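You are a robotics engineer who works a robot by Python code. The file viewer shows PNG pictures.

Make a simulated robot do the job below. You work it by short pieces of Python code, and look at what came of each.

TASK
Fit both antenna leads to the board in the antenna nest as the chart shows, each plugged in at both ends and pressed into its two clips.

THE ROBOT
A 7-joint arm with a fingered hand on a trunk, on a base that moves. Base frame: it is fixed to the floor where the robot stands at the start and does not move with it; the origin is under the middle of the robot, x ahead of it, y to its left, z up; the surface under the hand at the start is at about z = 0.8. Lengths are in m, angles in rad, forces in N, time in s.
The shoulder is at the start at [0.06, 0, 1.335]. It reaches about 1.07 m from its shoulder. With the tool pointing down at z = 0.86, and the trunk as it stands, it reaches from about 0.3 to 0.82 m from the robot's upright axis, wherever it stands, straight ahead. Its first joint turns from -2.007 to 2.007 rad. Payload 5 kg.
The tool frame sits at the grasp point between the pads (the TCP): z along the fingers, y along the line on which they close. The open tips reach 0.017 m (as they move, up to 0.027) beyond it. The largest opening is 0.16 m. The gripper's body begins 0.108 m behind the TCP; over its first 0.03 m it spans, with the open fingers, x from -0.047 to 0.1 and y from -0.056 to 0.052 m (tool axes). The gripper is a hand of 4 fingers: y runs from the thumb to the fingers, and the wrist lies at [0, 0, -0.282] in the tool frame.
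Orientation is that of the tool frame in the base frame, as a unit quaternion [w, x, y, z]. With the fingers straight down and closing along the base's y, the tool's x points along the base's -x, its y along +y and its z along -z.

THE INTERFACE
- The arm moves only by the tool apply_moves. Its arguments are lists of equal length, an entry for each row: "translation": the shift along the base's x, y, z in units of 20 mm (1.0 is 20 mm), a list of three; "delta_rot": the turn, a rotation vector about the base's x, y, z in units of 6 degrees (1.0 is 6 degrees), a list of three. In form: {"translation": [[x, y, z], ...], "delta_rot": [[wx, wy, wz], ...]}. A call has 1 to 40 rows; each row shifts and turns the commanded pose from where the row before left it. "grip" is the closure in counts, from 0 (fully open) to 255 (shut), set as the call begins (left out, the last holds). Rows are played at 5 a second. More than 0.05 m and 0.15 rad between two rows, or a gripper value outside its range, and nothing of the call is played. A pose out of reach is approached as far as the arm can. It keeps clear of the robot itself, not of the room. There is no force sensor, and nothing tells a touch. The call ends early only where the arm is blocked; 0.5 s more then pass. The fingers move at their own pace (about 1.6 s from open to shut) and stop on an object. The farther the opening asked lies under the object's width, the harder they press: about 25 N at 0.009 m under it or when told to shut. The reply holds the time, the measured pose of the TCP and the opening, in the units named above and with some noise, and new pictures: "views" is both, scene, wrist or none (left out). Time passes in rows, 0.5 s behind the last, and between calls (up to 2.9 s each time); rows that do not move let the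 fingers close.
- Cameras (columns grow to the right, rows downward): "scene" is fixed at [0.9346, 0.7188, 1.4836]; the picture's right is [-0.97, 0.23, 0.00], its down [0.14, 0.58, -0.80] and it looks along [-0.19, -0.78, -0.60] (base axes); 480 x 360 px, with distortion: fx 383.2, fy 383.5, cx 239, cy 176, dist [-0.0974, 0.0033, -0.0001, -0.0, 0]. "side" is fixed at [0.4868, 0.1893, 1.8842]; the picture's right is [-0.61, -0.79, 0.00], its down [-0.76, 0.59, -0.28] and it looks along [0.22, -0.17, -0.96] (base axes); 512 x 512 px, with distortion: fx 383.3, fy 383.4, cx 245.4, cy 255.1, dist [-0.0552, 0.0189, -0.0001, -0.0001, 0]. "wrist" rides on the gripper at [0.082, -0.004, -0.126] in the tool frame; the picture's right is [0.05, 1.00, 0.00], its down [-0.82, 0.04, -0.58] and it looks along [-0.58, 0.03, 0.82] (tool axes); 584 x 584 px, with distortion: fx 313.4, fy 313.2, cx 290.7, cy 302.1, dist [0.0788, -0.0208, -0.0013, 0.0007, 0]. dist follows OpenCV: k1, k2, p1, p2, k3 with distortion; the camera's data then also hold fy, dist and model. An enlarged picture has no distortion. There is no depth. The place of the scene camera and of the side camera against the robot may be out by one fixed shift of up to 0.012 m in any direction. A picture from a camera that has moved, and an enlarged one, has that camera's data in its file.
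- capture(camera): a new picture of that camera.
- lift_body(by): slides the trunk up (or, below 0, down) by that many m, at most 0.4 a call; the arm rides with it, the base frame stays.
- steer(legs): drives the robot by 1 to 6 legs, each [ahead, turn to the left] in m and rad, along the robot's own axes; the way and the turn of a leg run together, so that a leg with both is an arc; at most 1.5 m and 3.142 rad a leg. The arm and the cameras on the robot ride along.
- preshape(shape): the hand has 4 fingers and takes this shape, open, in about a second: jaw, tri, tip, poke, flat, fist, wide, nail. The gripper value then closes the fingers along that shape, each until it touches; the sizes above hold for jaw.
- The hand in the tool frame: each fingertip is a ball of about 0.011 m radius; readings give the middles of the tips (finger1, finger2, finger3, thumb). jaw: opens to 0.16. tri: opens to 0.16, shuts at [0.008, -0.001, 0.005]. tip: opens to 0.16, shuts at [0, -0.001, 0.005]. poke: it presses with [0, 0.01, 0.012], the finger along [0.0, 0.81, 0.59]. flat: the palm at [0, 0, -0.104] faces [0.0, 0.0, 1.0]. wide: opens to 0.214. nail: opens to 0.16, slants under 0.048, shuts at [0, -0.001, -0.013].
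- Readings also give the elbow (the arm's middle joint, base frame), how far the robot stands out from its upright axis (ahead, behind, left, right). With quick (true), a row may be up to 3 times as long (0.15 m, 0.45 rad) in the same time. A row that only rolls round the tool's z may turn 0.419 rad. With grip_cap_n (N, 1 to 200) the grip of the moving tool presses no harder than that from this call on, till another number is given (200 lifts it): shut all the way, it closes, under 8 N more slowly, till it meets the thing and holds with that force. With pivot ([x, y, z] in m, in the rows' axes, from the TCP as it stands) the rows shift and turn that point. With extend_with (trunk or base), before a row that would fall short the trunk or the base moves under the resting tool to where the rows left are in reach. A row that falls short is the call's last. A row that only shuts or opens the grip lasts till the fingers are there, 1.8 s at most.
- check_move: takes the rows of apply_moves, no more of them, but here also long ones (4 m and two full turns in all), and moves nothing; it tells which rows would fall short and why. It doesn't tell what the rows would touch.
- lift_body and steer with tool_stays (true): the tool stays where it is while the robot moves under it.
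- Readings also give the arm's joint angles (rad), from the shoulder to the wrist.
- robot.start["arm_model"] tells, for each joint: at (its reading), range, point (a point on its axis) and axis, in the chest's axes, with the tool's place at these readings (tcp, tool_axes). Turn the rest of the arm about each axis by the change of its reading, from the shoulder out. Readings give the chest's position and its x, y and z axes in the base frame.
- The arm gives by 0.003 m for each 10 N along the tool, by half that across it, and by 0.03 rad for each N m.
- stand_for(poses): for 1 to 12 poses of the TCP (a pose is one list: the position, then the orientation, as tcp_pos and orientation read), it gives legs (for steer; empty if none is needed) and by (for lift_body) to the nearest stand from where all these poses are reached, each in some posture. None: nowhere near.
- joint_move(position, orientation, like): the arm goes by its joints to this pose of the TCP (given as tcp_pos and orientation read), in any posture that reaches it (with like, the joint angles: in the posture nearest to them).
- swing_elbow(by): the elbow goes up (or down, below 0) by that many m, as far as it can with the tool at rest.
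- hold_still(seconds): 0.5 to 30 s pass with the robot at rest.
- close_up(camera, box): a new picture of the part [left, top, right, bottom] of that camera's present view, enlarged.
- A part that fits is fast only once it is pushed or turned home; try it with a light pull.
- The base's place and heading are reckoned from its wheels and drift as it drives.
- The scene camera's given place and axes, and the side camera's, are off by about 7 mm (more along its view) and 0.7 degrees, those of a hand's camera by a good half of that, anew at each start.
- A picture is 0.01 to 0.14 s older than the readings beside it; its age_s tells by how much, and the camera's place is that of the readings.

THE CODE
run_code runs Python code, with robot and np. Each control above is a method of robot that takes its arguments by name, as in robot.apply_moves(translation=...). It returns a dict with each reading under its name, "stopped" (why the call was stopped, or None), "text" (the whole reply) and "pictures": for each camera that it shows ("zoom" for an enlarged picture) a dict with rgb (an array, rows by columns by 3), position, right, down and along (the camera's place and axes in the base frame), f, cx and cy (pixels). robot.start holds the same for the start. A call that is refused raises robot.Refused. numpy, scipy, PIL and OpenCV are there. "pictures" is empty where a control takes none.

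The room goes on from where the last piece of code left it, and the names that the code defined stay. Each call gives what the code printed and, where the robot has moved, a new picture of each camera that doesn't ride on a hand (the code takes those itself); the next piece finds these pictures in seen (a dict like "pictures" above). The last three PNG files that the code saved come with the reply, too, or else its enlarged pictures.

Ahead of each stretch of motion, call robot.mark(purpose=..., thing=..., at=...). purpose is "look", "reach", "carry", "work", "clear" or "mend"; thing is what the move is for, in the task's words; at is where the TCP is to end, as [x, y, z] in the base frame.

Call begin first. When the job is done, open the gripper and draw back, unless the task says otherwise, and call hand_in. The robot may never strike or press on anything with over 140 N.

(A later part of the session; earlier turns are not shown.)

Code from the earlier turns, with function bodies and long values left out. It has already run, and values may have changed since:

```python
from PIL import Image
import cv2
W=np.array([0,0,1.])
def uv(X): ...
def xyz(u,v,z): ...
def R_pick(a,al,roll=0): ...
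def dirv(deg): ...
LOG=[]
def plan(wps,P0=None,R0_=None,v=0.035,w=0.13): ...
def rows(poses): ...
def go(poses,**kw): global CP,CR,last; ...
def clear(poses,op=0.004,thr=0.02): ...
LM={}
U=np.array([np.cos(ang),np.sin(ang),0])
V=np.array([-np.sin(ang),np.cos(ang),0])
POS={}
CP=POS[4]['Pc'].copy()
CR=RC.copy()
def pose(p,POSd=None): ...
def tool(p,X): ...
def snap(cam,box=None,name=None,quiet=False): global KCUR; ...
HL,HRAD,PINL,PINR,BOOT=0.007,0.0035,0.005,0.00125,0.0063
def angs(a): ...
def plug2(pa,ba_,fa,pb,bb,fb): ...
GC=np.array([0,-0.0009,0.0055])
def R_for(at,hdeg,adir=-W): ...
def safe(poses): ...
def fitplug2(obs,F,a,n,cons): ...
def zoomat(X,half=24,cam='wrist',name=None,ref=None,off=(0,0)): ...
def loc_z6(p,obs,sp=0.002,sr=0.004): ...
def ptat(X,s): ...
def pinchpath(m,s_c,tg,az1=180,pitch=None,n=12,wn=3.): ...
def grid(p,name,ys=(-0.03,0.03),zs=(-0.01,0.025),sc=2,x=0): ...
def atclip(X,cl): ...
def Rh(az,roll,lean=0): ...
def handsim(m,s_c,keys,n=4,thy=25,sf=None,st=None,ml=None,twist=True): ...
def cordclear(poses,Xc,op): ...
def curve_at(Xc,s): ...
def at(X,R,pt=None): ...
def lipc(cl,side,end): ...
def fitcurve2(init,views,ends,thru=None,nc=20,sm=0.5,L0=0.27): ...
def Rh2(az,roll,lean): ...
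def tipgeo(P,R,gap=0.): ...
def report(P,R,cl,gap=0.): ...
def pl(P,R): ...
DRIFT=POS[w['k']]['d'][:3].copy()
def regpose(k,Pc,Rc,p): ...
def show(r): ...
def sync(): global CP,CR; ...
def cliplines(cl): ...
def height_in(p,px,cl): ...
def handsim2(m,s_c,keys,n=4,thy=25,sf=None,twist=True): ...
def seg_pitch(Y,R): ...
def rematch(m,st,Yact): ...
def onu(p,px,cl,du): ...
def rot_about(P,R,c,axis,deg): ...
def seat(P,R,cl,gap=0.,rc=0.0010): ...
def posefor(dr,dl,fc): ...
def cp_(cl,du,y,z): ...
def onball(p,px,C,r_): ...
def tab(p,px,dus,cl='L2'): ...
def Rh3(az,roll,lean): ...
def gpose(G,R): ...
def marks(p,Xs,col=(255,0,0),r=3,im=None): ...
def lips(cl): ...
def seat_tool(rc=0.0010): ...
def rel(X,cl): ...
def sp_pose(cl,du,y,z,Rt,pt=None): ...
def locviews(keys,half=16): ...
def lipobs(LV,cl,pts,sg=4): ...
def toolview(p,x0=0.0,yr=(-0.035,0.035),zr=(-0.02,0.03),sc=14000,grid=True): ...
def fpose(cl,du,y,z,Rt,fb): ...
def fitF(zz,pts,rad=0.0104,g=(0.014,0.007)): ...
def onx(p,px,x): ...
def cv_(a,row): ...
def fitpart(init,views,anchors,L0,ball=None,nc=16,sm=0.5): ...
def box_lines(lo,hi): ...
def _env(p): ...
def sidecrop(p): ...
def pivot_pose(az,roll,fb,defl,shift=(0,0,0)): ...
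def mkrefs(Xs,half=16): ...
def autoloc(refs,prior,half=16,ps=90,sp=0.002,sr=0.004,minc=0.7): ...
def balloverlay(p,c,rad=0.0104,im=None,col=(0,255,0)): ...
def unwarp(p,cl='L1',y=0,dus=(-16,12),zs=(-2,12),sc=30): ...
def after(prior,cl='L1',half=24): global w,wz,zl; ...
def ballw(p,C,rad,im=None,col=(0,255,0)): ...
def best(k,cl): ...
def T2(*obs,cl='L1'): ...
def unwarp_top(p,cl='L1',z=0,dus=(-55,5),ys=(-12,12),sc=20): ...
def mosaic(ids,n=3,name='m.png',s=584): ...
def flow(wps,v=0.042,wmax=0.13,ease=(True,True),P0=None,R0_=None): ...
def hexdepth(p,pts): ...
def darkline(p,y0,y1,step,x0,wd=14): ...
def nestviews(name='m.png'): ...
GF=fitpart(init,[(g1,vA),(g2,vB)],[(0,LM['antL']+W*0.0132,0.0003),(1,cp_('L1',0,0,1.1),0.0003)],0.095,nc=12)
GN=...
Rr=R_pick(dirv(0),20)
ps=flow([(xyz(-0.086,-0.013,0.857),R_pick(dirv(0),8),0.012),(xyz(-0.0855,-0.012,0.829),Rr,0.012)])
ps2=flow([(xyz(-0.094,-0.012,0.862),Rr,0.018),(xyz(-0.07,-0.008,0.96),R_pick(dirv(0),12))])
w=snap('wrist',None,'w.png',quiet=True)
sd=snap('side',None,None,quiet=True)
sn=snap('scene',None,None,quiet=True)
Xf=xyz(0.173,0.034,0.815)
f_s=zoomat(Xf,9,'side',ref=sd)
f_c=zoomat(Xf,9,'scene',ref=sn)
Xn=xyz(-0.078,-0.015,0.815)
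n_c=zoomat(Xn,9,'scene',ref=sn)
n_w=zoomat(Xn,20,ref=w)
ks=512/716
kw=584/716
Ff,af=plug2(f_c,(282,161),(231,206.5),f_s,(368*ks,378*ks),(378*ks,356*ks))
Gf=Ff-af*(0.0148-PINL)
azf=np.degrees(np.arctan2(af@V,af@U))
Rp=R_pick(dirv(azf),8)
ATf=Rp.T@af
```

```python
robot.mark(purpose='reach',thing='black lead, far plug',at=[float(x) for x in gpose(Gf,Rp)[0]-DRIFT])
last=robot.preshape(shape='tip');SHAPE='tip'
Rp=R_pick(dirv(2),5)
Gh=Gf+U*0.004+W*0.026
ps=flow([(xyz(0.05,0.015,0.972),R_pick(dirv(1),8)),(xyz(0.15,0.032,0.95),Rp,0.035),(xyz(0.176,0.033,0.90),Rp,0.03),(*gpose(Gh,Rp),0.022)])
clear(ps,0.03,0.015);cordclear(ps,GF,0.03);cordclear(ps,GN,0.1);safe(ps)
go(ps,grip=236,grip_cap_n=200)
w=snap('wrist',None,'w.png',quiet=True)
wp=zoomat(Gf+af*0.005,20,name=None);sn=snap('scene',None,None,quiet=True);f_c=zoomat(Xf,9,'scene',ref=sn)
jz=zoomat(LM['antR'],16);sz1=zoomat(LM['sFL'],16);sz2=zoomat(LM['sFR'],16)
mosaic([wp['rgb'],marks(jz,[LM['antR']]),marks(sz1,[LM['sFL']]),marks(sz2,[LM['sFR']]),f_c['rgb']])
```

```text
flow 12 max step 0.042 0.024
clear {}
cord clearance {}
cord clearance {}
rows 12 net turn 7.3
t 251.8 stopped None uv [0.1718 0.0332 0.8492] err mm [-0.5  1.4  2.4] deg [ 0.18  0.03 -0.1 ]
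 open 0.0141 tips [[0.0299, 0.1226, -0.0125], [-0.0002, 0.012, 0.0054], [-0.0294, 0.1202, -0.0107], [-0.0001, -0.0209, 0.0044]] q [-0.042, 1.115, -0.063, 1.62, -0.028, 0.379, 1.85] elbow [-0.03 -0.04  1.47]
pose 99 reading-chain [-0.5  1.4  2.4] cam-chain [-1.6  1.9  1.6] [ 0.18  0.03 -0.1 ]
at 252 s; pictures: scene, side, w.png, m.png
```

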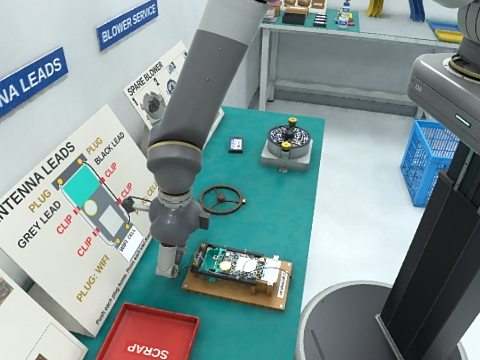

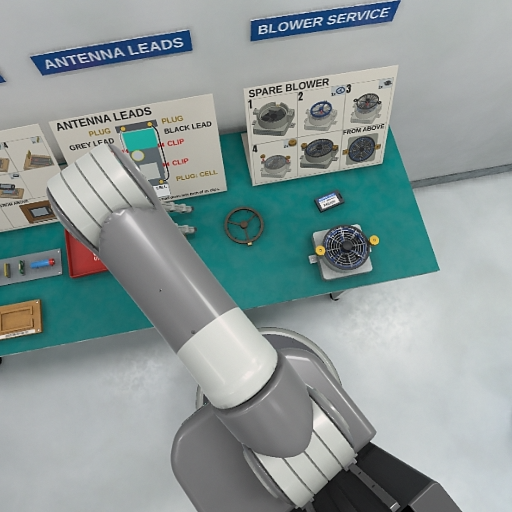

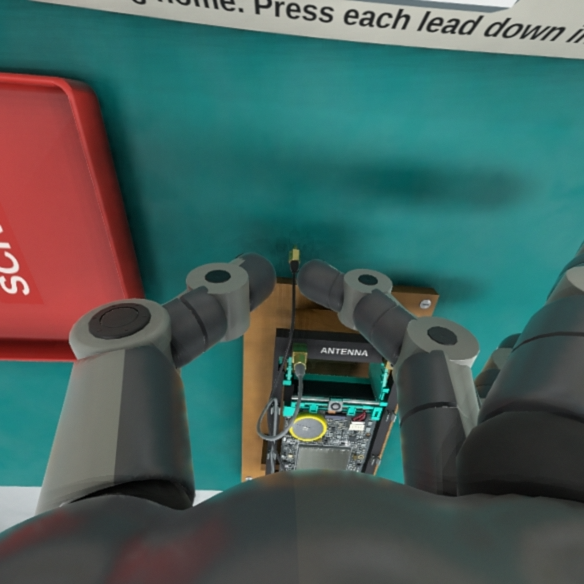

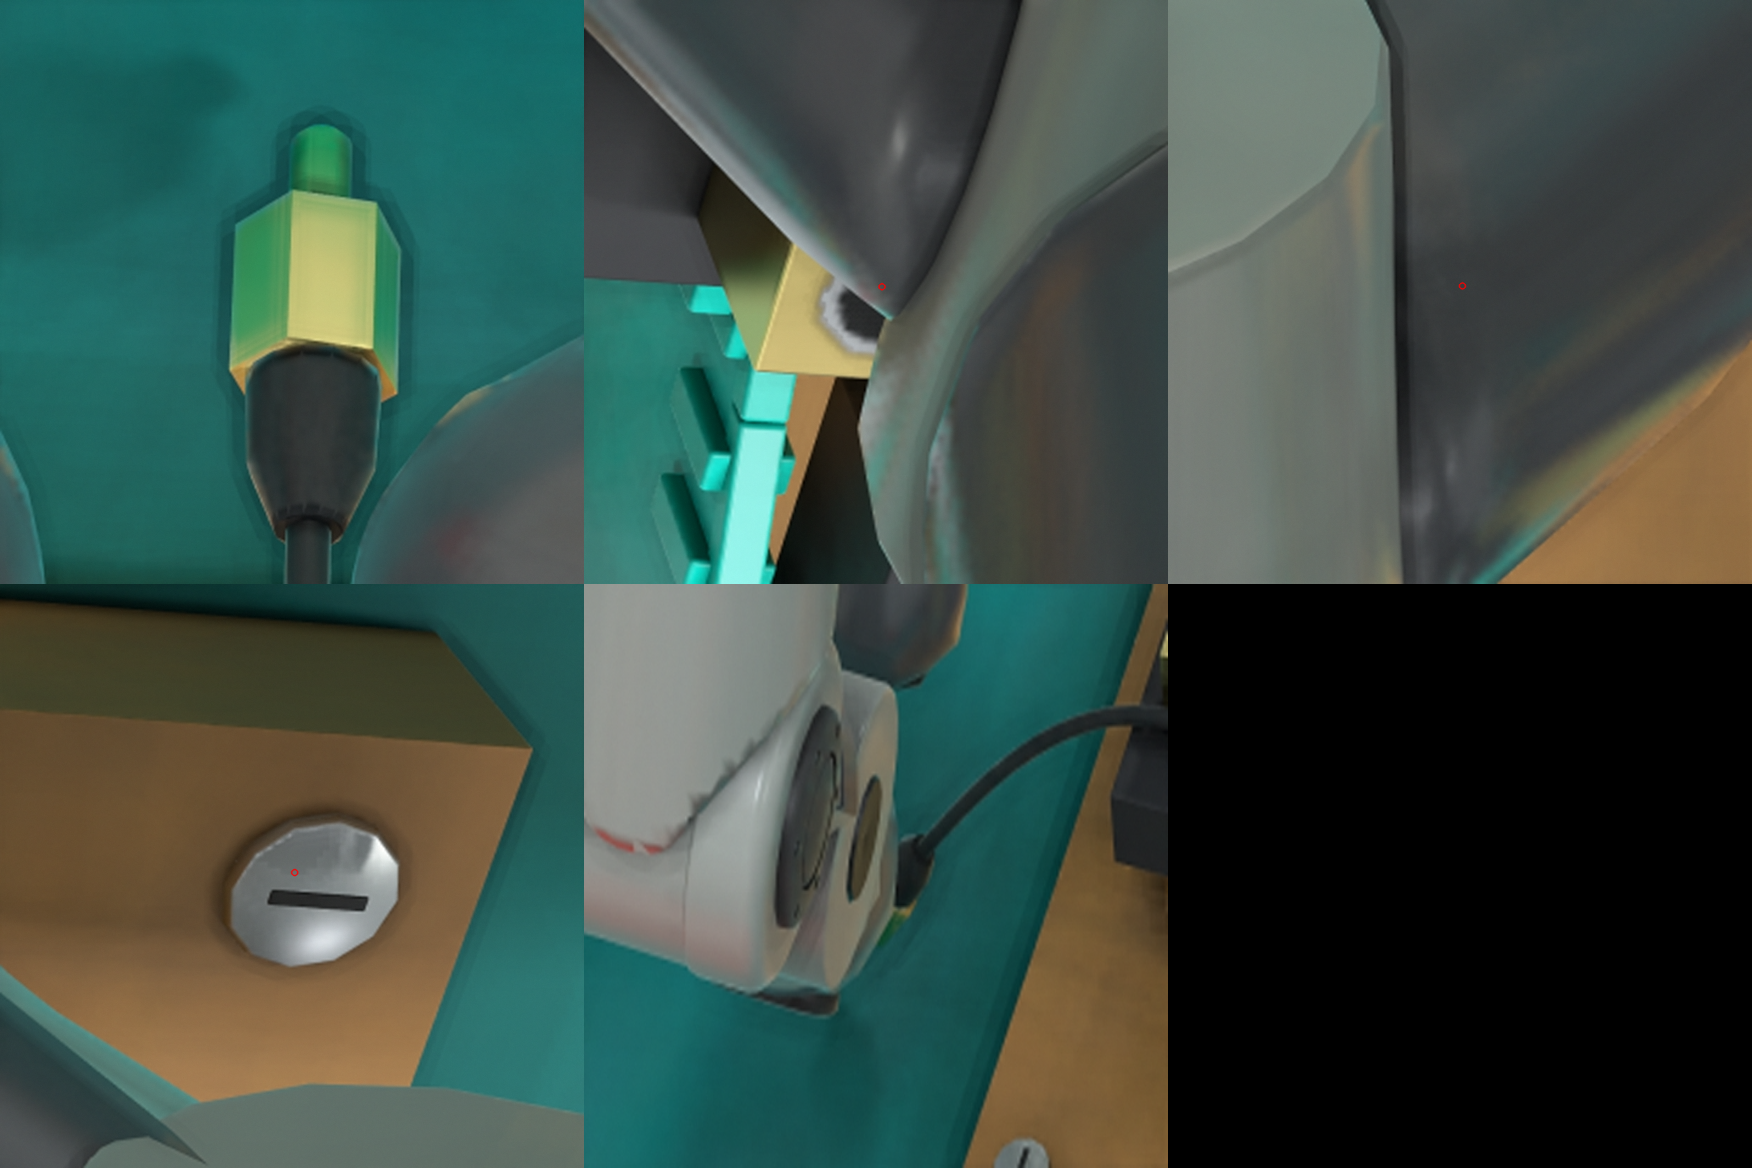

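```python
cz=zoomat(LM['cam'],16);wz=snap('wrist',[243,225,339,321],None,quiet=True)
f_c0=[p for p in LOG if p['cam']=='scene' and p['k']==98 and p['f']>5000][0];print(f_c0['id'])
mosaic([marks(cz,[LM['cam']]),wz['rgb'],marks(f_c0,[Ff])])
```

```text
597
at 252 s; pictures: m.png
```

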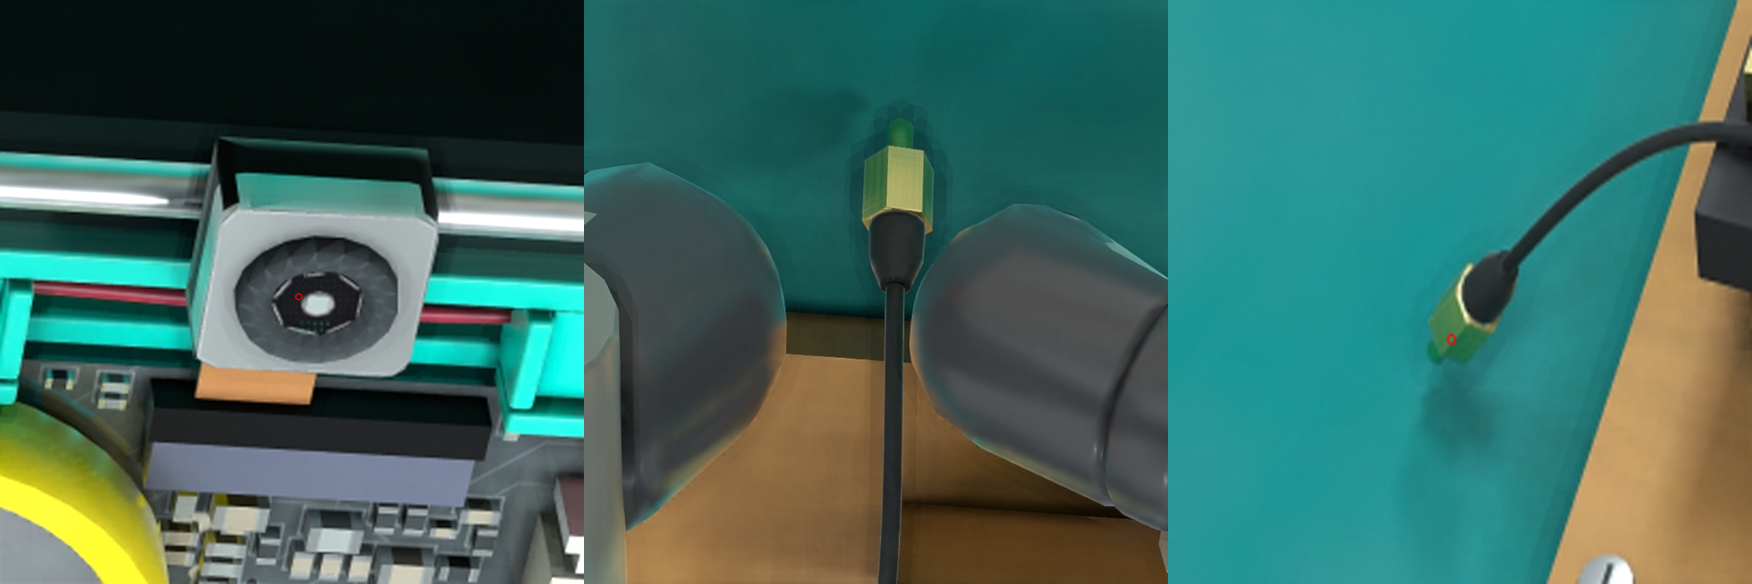

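```python
loc_z6(w,[(LM['sFR'],(318,317),sz2,6),(LM['antR'],(284,309),jz,6),(LM['cam'],(318,303),cz,5)])
obs=[(wp,'F',291,190,2),(wp,'F',377,201,2),(wp,'F',237,226,2),(wp,'F',400,248,2),(wp,'R',288,341,2),(wp,'R',374,346,2),(wp,'R',231,370,2),(wp,'R',397,394,2),(wp,'boot',308,527,6),
     (f_c0,'boot',282,161,2),(f_c0,'tip',217,219,2),(f_c0,'R',248.5,162,1.5),(f_c0,'F',215,196,1.5),(f_c0,'F',243.5,222,1.5),(f_c0,'R',269,202.5,1.5)]
Ff,af,nf=fitplug2(obs,Ff,af,U,lambda F,a:[])
Gf=Ff-af*(0.0148-PINL);print(uv(Ff),angs(af),'grip',uv(Gf),'tool',tool(w,Gf),'tip',uv(Ff+af*PINL))
```

```text
loc [ 2.06 -0.06  1.34  7.99 -1.15 -1.35] [-2.1 -0.2  3.1 -0.1 -1.2  0.2]
fit res [ 0.7  1.4 -0.7  1.3 -0.4  0.1  0.3 -0.4  0.4 -0.9 -0.3  1.8  0.5  0.6  0.9 -1.2  0.8 -2.1 -2.1  2.1  0.1 -1.4 -1.2 -0.1 -1.5  1.1 -0.2  1.1 -1.6
  1.1] []
[0.1747 0.0334 0.8082] az 3.2 droop 53.4 grip [0.1688 0.033  0.8162] tool [-0.0081  0.0006  0.0323] tip [0.1776 0.0335 0.8043]
at 252 s; pictures: none, as the robot has not moved
```

```python
P,R=pose(w);dP=R@(tool(w,Gf)-np.array([0,-0.002,0.0055]))
Pg=CP+dP;d99=POS[w['k']]['d'].copy()
ps=flow([(Pg+W*0.012+U*0.002,CR.copy(),0.012),(Pg,CR.copy(),0.007)])
clear([(p+(P-CP),r) for p,r in ps],0.012,0.008)
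go(ps)
w=snap('wrist',None,None,quiet=True);POS[w['k']]['d']=d99.copy()
wz=snap('wrist',[243,225,339,321],None,quiet=True);wp=snap('wrist',[267,245,315,293],None,quiet=True)
P,R=pose(w)
mosaic([marks(wz,[P+R@GC]),marks(wp,[P+R@GC,Gf]),LOG[70]['rgb'],LOG[71]['rgb']],n=2)
print(tool(w,Gf))
```

```text
flow 5 max step 0.01 0.0
clear {('nails', 'table'): (0.0022, 4), ('thtip', 'table'): (0.0052, 4), ('thtip', 'plate'): (0.0055, 4), ('ftip', 'table'): (0.005, 4), ('ftip', 'plate'): (0.0076, 4)}
t 253.2 stopped None uv [0.1656 0.03   0.8206] err mm [-1.3  1.   1.1] deg [ 0.18  0.03 -0.1 ]
 open 0.0106 tips [[0.0304, 0.1248, -0.0156], [0.0002, 0.0168, 0.0061], [-0.0302, 0.1247, -0.0153], [0.0003, -0.0198, 0.0043]] q [-0.04, 1.171, -0.061, 1.604, -0.009, 0.332, 1.857] elbow [-0.02 -0.04  1.45]
pose 100 reading-chain [-1.3  1.   1.1] cam-chain [-1.8  2.4  1.4] [ 0.18  0.03 -0.1 ]
[ 0.0002 -0.0021  0.0052]
at 253 s; pictures: scene, side, m.png
```

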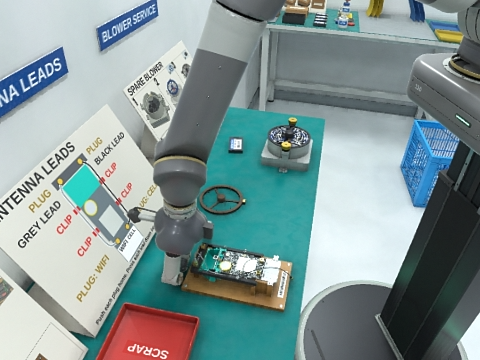

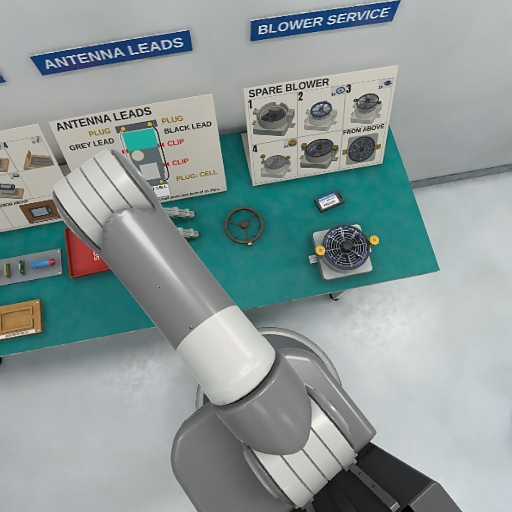

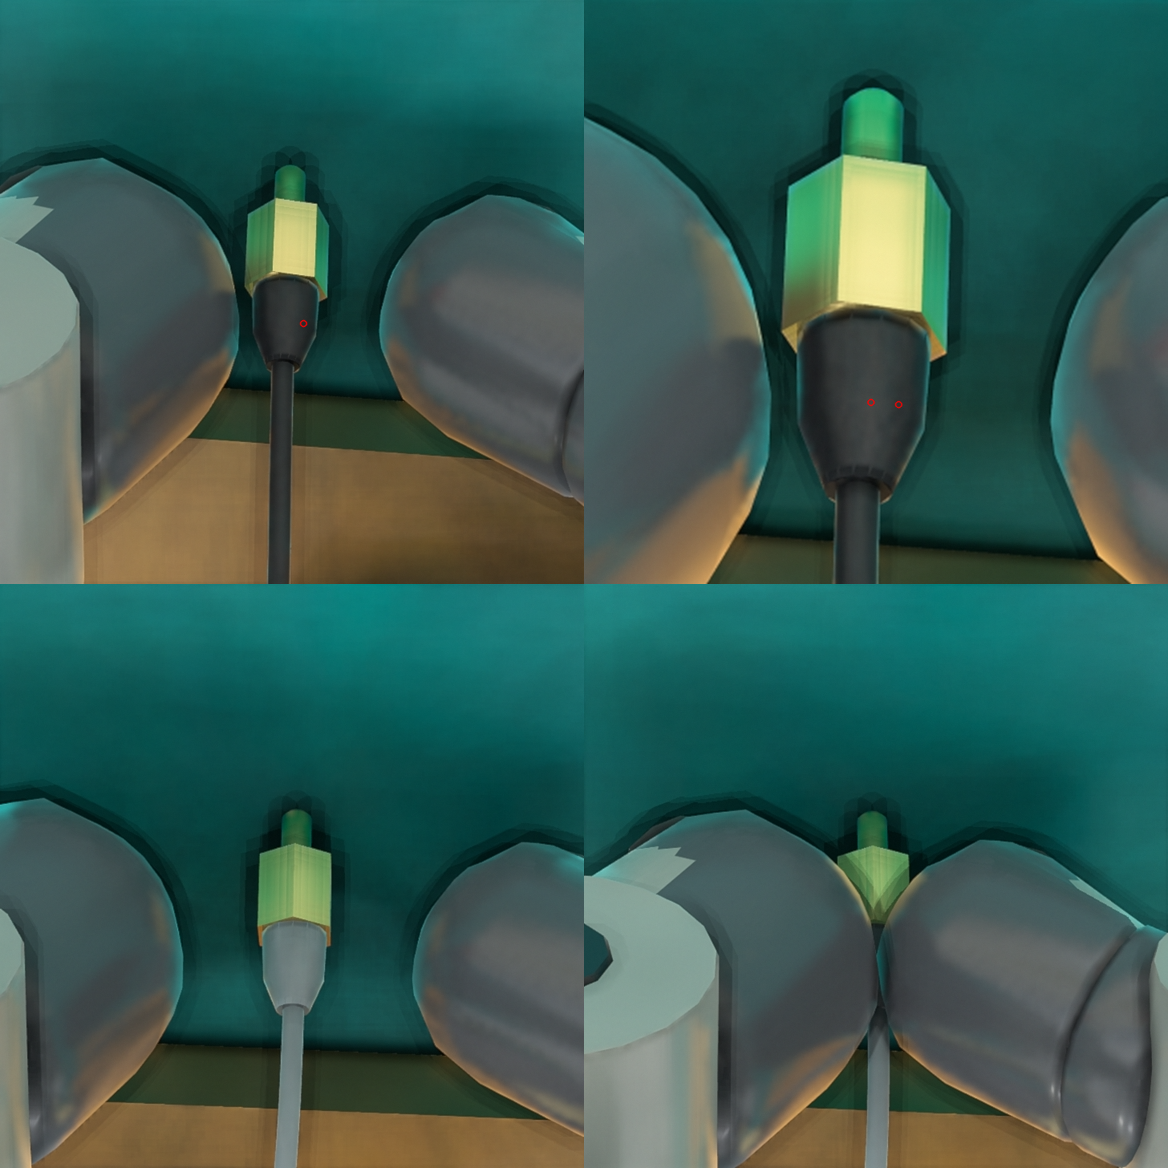

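```python
Pg=CP+CR@np.array([0,-0.0016,0])
go([(Pg,CR.copy())]*4,grip=254,grip_cap_n=12)
w=snap('wrist',None,None,quiet=True);POS[w['k']]['d']=d99.copy()
wz=snap('wrist',[243,225,339,321],None,quiet=True);wp=snap('wrist',[267,245,315,293],None,quiet=True)
mosaic([wz,wp],n=2)
```

```text
t 254.4 stopped None uv [0.1662 0.0325 0.8213] err mm [-0.3  1.5  1.8] deg [ 0.3  0.  -0.1]
 open 0.0 tips [[0.0299, 0.1141, -0.0066], [-0.0002, 0.0071, 0.0053], [-0.0308, 0.1151, -0.0073], [-0.0001, -0.0112, 0.0038]] q [-0.045, 1.171, -0.063, 1.602, -0.007, 0.333, 1.859] elbow [-0.02 -0.03  1.45]
pose 101 reading-chain [-0.3  1.5  1.8] cam-chain [-1.8  2.7  1.5] [ 0.3  0.  -0.1]
at 254 s; pictures: scene, side, m.png
```

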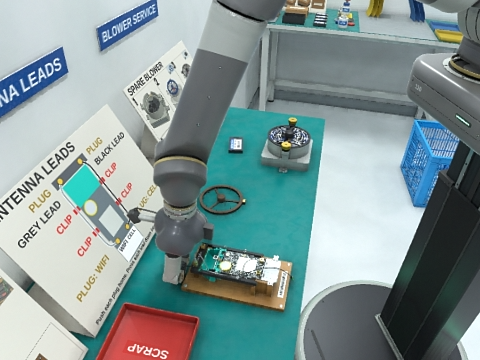

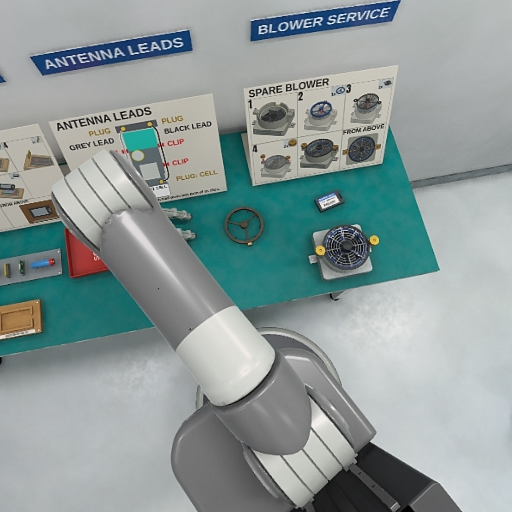

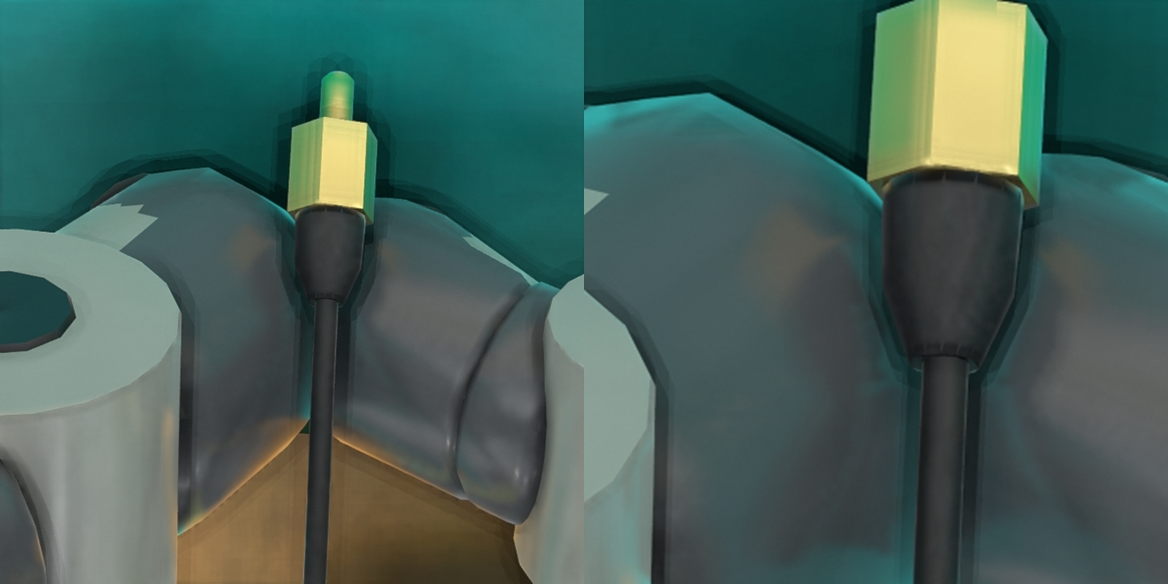

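```python
wp100=[p for p in LOG if p['k']==100 and p['f']>3000][-1]
print([(i,LOG[i]['k'],LOG[i]['cam'],int(LOG[i]['f']),round(LOG[i]['cx']),round(LOG[i]['cy'])) for i in list(range(160,174))+[70,71,wp100['id'],wp['id']]])
def reframe(p,ref):
    s=ref['f']/p['f'];M=np.array([[s,0,ref['cx']-s*p['cx']],[0,s,ref['cy']-s*p['cy']]]);return cv2.warpAffine(p['rgb'],M,(584,584),flags=cv2.INTER_CUBIC)
mosaic([reframe(LOG[i],wp) for i in (70,163,wp100['id'],71,169,wp['id'])])
```

```text
[(160, 41, 'wrist', 3816, 325, 755), (161, 41, 'wrist', 3879, 544, 2349), (162, 41, 'wrist', 3899, -1138, 2190), (163, 42, 'wrist', 3816, 325, 633), (164, 42, 'wrist', 313, 291, 302), (165, 42, 'wrist', 1150, 277, 354), (166, 42, 'wrist', 3879, 435, 2303), (167, 42, 'wrist', 3925, -1423, 2138), (168, 42, 'wrist', 3860, 1540, 1325), (169, 43, 'wrist', 3816, 325, 633), (170, 43, 'wrist', 313, 291, 302), (171, 43, 'wrist', 3873, 411, 2242), (172, 43, 'wrist', 3925, -1436, 2078), (173, 43, 'side', 2775, 805, -108), (70, 17, 'wrist', 1911, 278, 529), (71, 18, 'wrist', 1911, 278, 529), (611, 100, 'wrist', 3816, 288, 694), (614, 101, 'wrist', 3816, 288, 694)]
at 254 s; pictures: m.png
```

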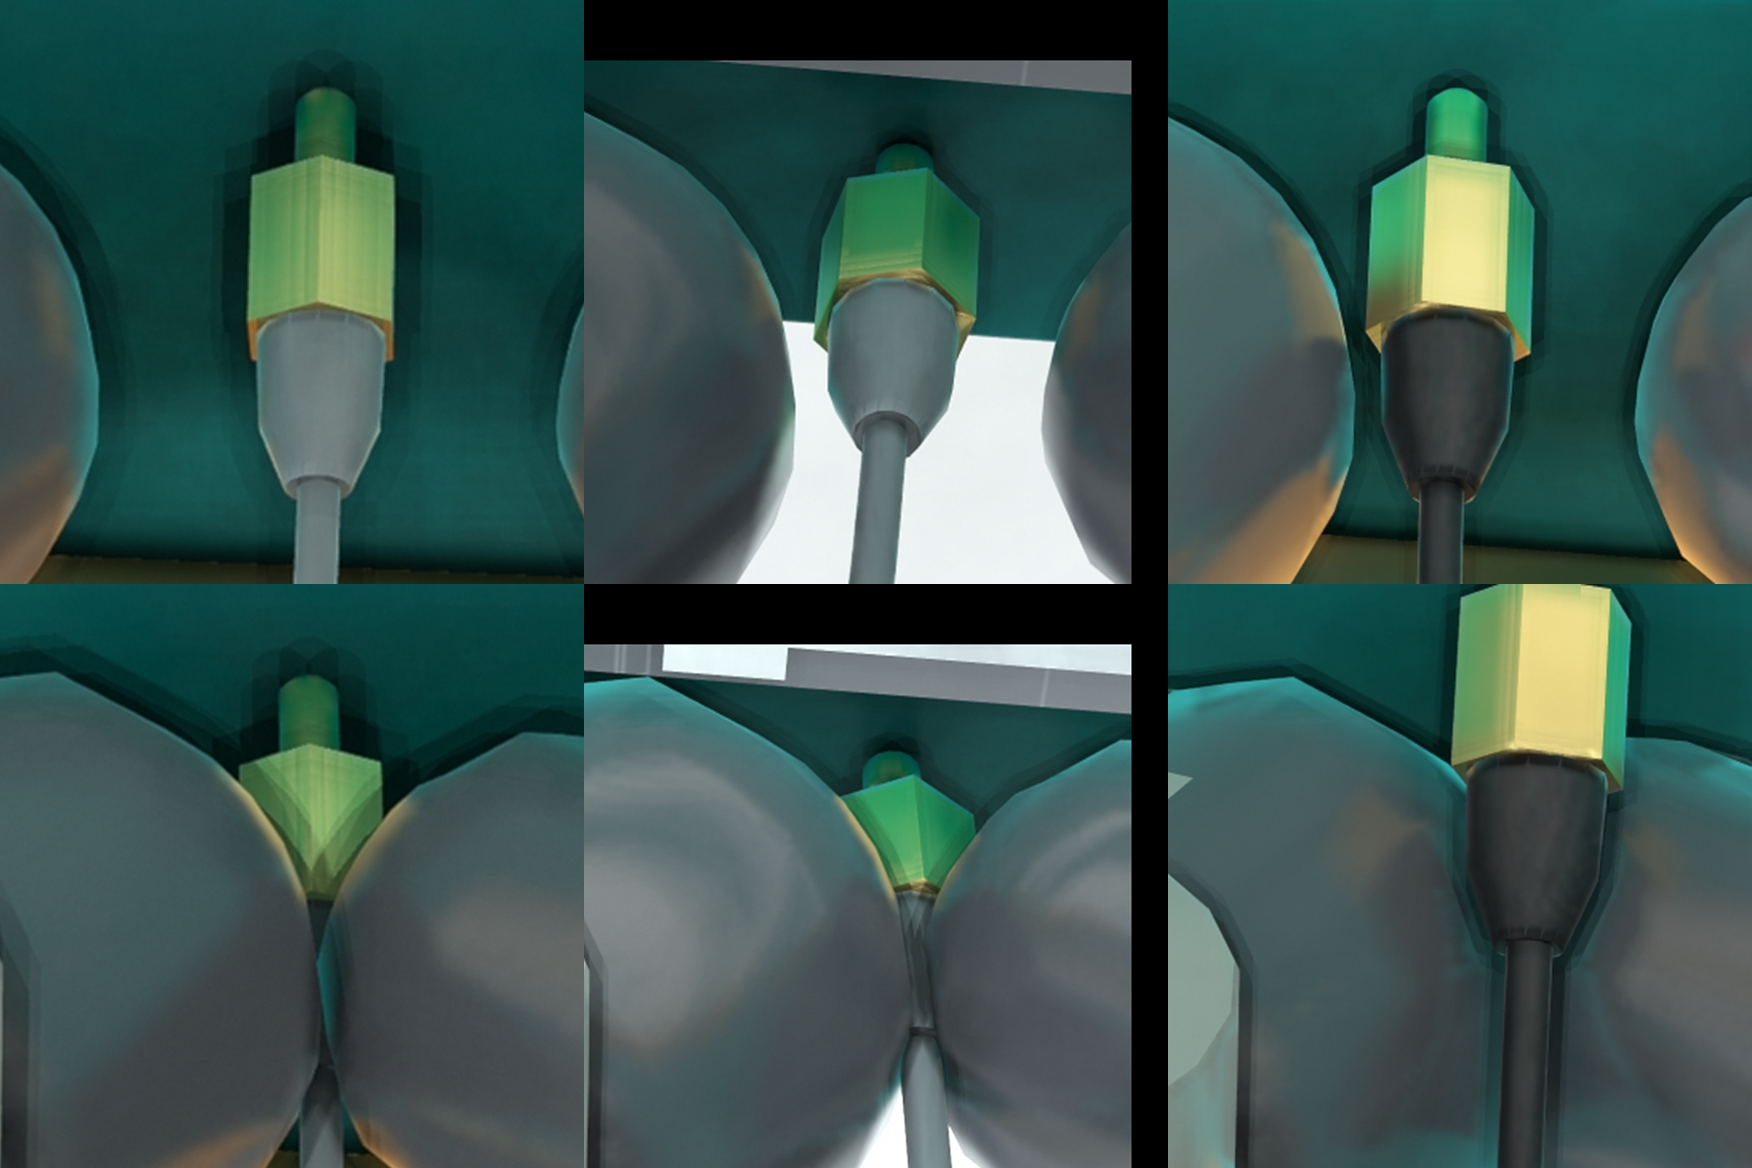

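```python
robot.mark(purpose='mend',thing='black lead, far plug',at=[float(x) for x in CP-DRIFT])
go([(CP.copy(),CR.copy())],grip=237)
w=snap('wrist',None,None,quiet=True);POS[w['k']]['d']=d99.copy()
wz=snap('wrist',[243,225,339,321],None,quiet=True);wp=snap('wrist',[267,245,315,293],None,quiet=True)
mosaic([wz,wp],n=2)
```

```text
t 255.5 stopped None uv [0.1662 0.0325 0.8213] err mm [-0.3  1.5  1.8] deg [ 0.18  0.03 -0.1 ]
 open 0.0102 tips [[0.0302, 0.124, -0.0152], [0.0001, 0.0162, 0.0058], [-0.0301, 0.1249, -0.0148], [0.0001, -0.0182, 0.0042]] q [-0.045, 1.171, -0.063, 1.602, -0.007, 0.333, 1.859] elbow [-0.02 -0.03  1.45]
pose 102 reading-chain [-0.3  1.5  1.8] cam-chain [-1.8  2.6  1.6] [ 0.18  0.03 -0.1 ]
at 255 s; pictures: scene, side, m.png
```

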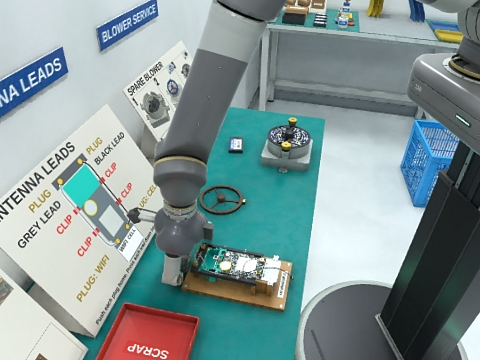

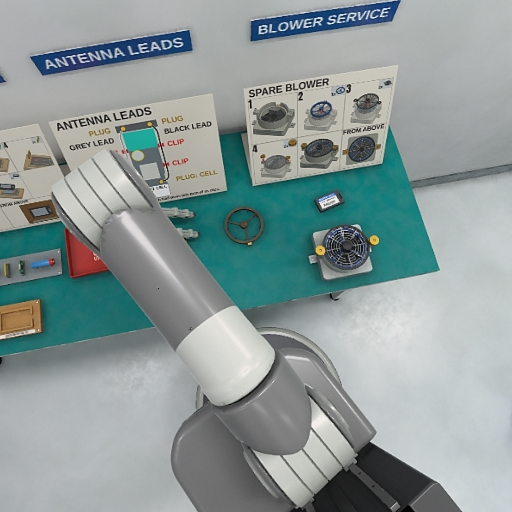

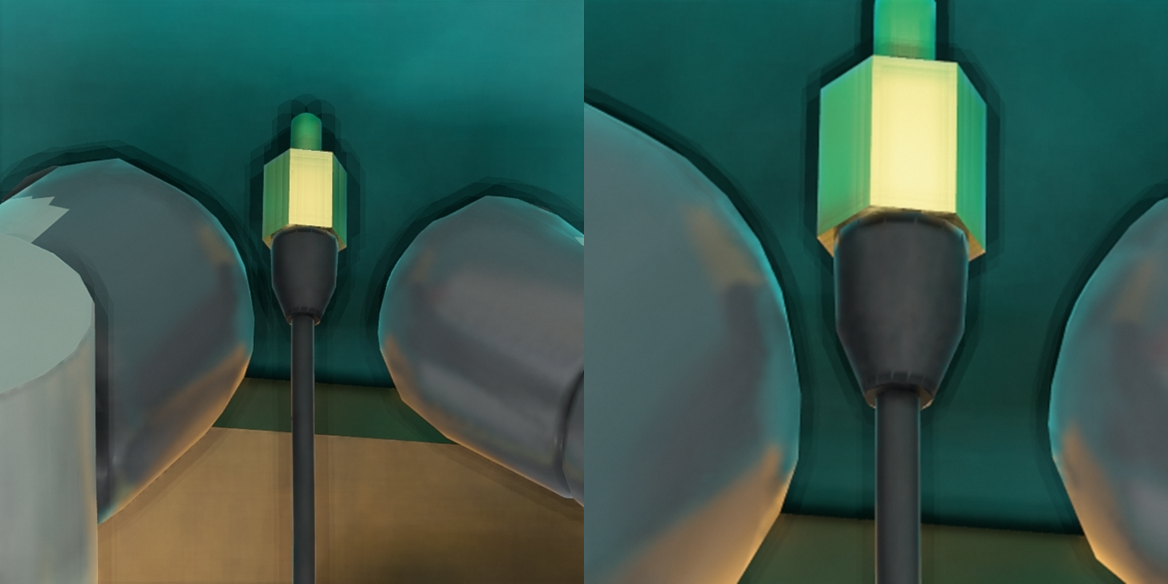

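```python
wp2=snap('wrist',[267,238,315,286],None,quiet=True);sn=snap('scene',None,None,quiet=True);f_c=zoomat(Xf,9,'scene',ref=sn)
sz2=zoomat(LM['sFR'],16);cz=zoomat(LM['cam'],16)
mosaic([wp2['rgb'],f_c['rgb'],marks(sz2,[LM['sFR']]),marks(cz,[LM['cam']])],n=2)
```

```text
at 255 s; pictures: m.png
```

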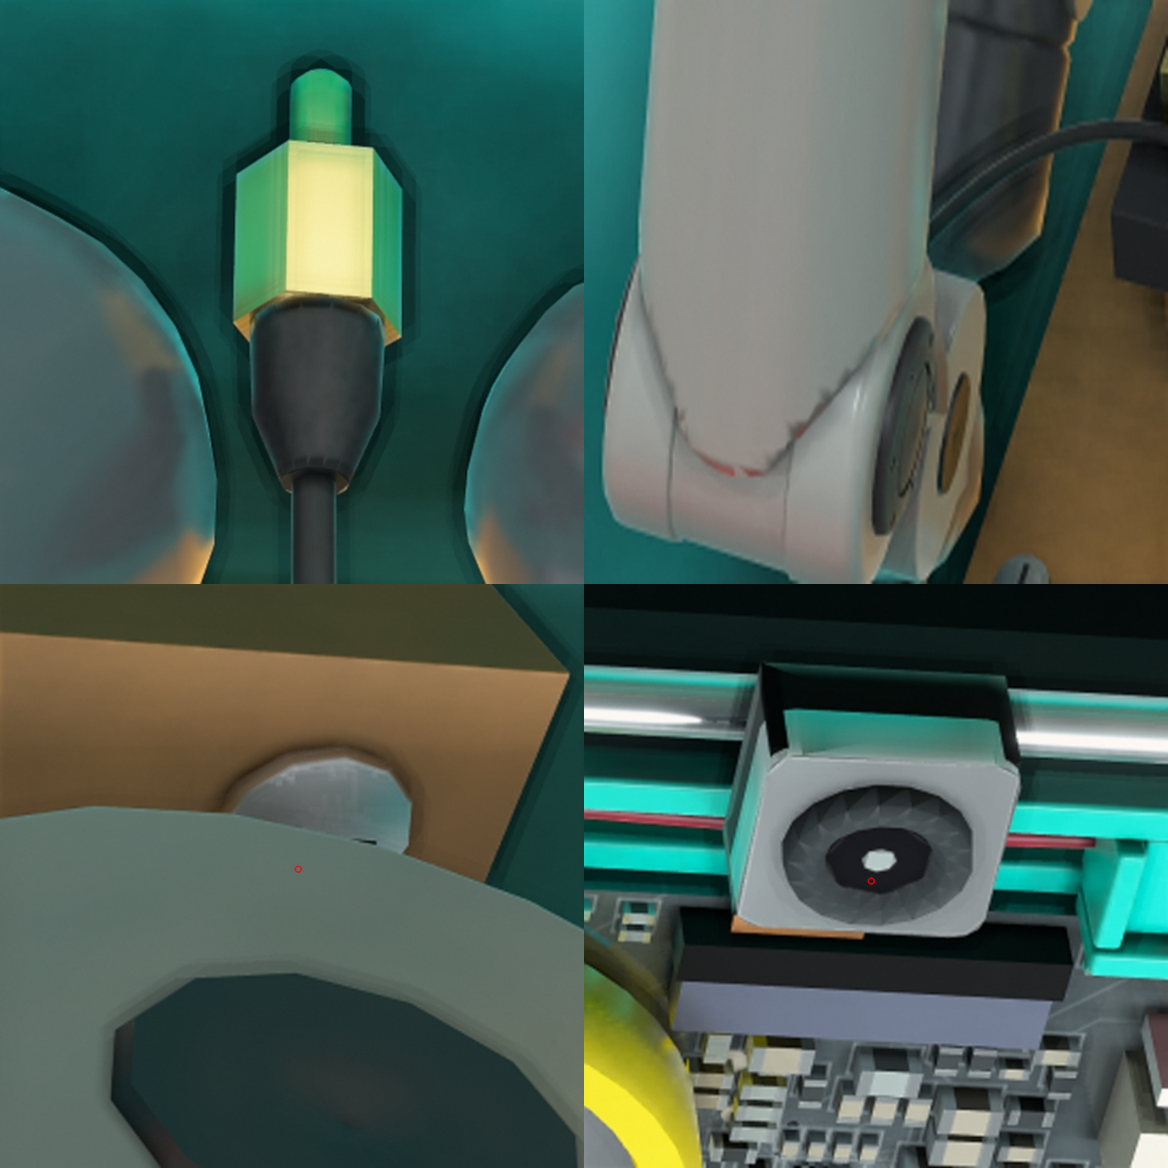

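```python
loc_z6(w,[(LM['sFR'],(320,254),sz2,8),(LM['cam'],(295,276),cz,5)])
def fitw(p,F_,R_,bt,a0=None):
    P,R=pose(p);obs=[(p,'F',*a,1.5) for a in F_]+[(p,'R',*a,1.5) for a in R_]+[(p,'boot',*bt,4)]
    a0=R@np.array([0.5,0,0.87]) if a0 is None else R@a0
    F,a,n=fitplug2(obs,P+R@GC+a0*0.01,a0,R[:,1],lambda F,a:[])
    G=F-a*(0.0148-PINL);print('  grip pt tool',(tool(p,G)*1e3).round(1),'axis',(R.T@a).round(3),'tip z',round((F+a*PINL)[2],4),angs(a));return F,a,n
Ff,af,nf=fitw(wp2,[(288,141),(373,148),(237,174),(402,189)],[(286,293),(371,298),(234,323),(401,338)],(314,477))
_=fitw(wp100,[(259,156),(341,167),(205,187),(366,209)],[(254,303),(339,310),(198,330),(362,353)],(273,487))
s_=1911/3816;cv=lambda a:((a[0]-wp['cx'])*s_+LOG[70]['cx'],(a[1]-wp['cy'])*s_+LOG[70]['cy'])
_=fitw(LOG[70],[cv(a) for a in[(322,156),(252,176),(394,176)]],[cv(a) for a in[(320,303),(249,321),(393,322)]],cv((317,484)))
```

```text
loc [ 0.19  0.88  0.52  3.12 -0.46  2.29] [-0.6 -0.5  0.3  0.3]
fit res [ 0.3  0.1  0.1  0.4 -0.6  0.1  0.4 -0.3 -0.3 -0.3  0.5  1.1 -1.   0.3  0.4 -0.5  0.3 -2.3] []
  grip pt tool [ 5.5 -1.1  3.4] axis [ 0.56  -0.015  0.828] tip z 0.8063 az 3.8 droop 51.0
fit res [ 0.2 -0.3  0.5 -0.1 -0.7 -0.1  0.1 -0.   0.  -0.9 -0.7  1.8 -0.2  0.9  0.5 -0.2  0.8 -2.9] []
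  grip pt tool [ 1.3 -2.4  2.9] axis [ 0.516 -0.001  0.857] tip z 0.8067 az 2.7 droop 54.1
fit res [ 0.1 -0.1 -0.1 -0.1  0.1  0.1 -0.   0.1 -0.3  0.3  0.1  0.2  0.3 -1.1] []
  grip pt tool [-0.1 -0.6  5.4] axis [ 0.552 -0.014  0.834] tip z 0.8009 az 1.4 droop 56.4
at 255 s; pictures: none, as the robot has not moved
```

```python
P,R=pose(w);Gf=Ff-af*(0.0148-PINL);dP=R@(tool(w,Gf)-np.array([-0.001,-0.0009,0.0053]));print(dP)
d102=POS[w['k']]['d'].copy()
go(plan([(CP+dP,CR.copy(),0.004)]))
w=snap('wrist',None,None,quiet=True);POS[w['k']]['d']=d102.copy()
wp=snap('wrist',[267,245,315,293],None,quiet=True)
mosaic([wp['rgb'],reframe(LOG[70],wp)],n=2)
```

```text
[ 0.0058 -0.0025  0.0025]
t 256.1 stopped None uv [0.1718 0.0313 0.8232] err mm [-1.7  0.4  1.3] deg [ 0.18  0.03 -0.1 ]
 open 0.0109 tips [[0.0302, 0.124, -0.0152], [0.0001, 0.0162, 0.0058], [-0.0301, 0.1249, -0.0148], [0.0001, -0.0182, 0.0042]] q [-0.04, 1.171, -0.063, 1.587, -0.012, 0.353, 1.85] elbow [-0.02 -0.04  1.45]
pose 103 reading-chain [-1.7  0.4  1.3] cam-chain [-2.5  2.3  1.3] [ 0.18  0.03 -0.1 ]
at 256 s; pictures: scene, side, m.png
```

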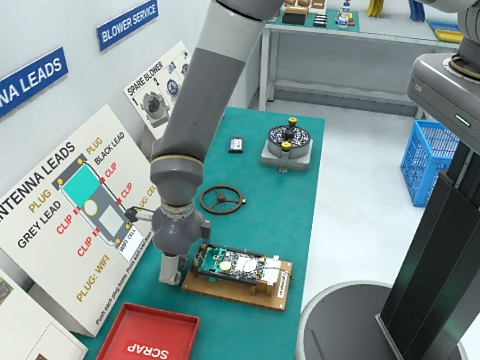

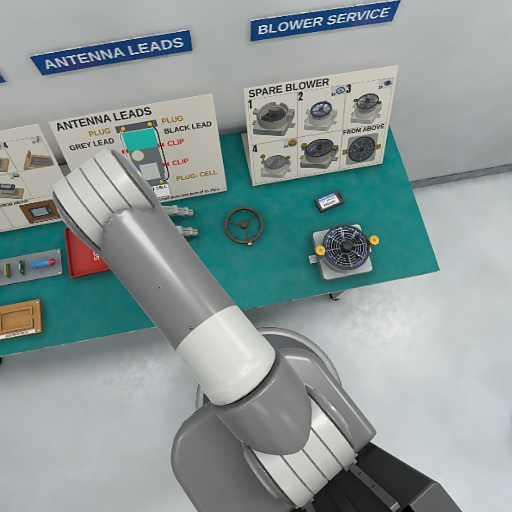

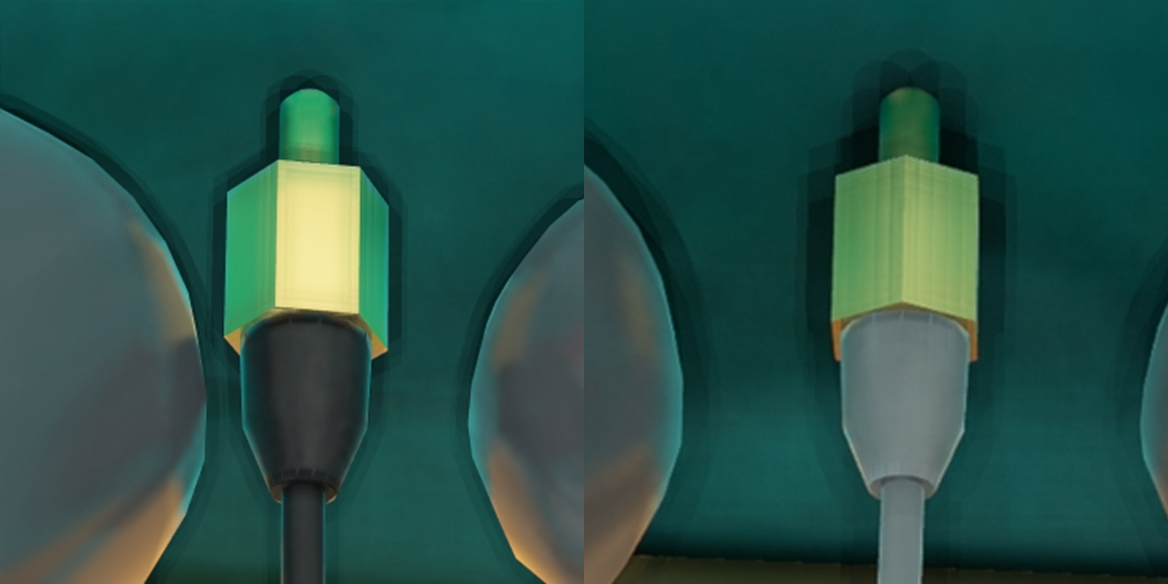

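```python
Ff,af,nf=fitw(wp,[(279,160),(360,167),(227,192),(389,207)],[(275,307),(358,312),(224,335),(388,349)],(303,490))
go([(CP.copy(),CR.copy())],grip=253,grip_cap_n=200)
w=snap('wrist',None,None,quiet=True);POS[w['k']]['d']=d102.copy()
wz=snap('wrist',[243,225,339,321],None,quiet=True);wp=snap('wrist',[267,245,315,293],None,quiet=True)
mosaic([wz,wp],n=2)
```

```text
fit res [-0.6 -0.1  0.3  0.2  0.2 -0.1  0.2 -0.6 -0.  -0.5  0.4  0.9 -0.4  0.9  0.   0.7  0.1 -3.4] []
  grip pt tool [ 0.2 -1.3  4.7] axis [ 0.536 -0.013  0.844] tip z 0.8066 az 3.6 droop 52.6
t 257.4 stopped None uv [0.1718 0.0314 0.8231] err mm [-1.6  0.5  1.2] deg [ 0.3  0.  -0.1]
 open 0.0 tips [[0.0302, 0.111, -0.0054], [-0.0003, 0.0056, 0.0045], [-0.03, 0.1104, -0.0036], [-0.0001, -0.0099, 0.0017]] q [-0.04, 1.171, -0.063, 1.588, -0.012, 0.351, 1.85] elbow [-0.02 -0.04  1.45]
pose 104 reading-chain [-1.6  0.5  1.2] cam-chain [-2.4  2.5  1.3] [ 0.3  0.  -0.1]
at 257 s; pictures: scene, side, m.png
```

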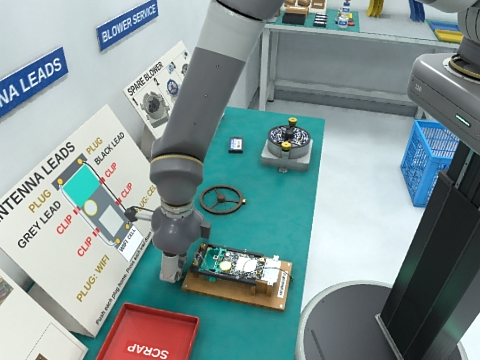

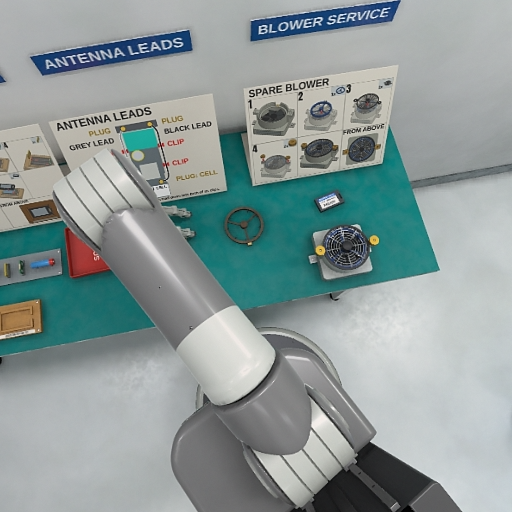

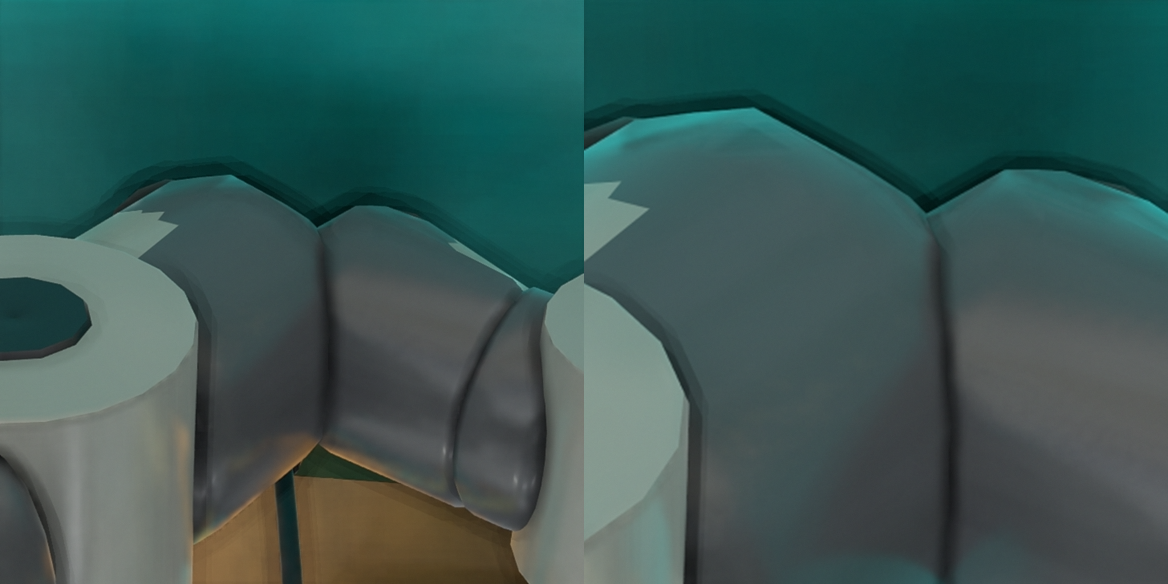

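```python
go([(CP.copy(),CR.copy())],grip=236,grip_cap_n=10)
w=snap('wrist',None,None,quiet=True);POS[w['k']]['d']=d102.copy()
wz=snap('wrist',[243,225,339,321],None,quiet=True);wp=snap('wrist',[267,245,315,293],None,quiet=True)
mosaic([wz,wp,w],n=3)
c1,c2=nestviews('u.png')
```

```text
t 258.5 stopped None uv [0.1718 0.0314 0.8231] err mm [-1.6  0.5  1.2] deg [ 0.18  0.03 -0.1 ]
 open 0.0124 tips [[0.0295, 0.1227, -0.0131], [0.0002, 0.0157, 0.0066], [-0.0302, 0.1245, -0.0151], [0.0003, -0.0188, 0.0047]] q [-0.04, 1.171, -0.063, 1.588, -0.012, 0.351, 1.85] elbow [-0.02 -0.04  1.45]
pose 105 reading-chain [-1.6  0.5  1.2] cam-chain [-2.6  2.4  1.3] [ 0.18  0.03 -0.1 ]
at 259 s; pictures: scene, side, m.png, u.png
```

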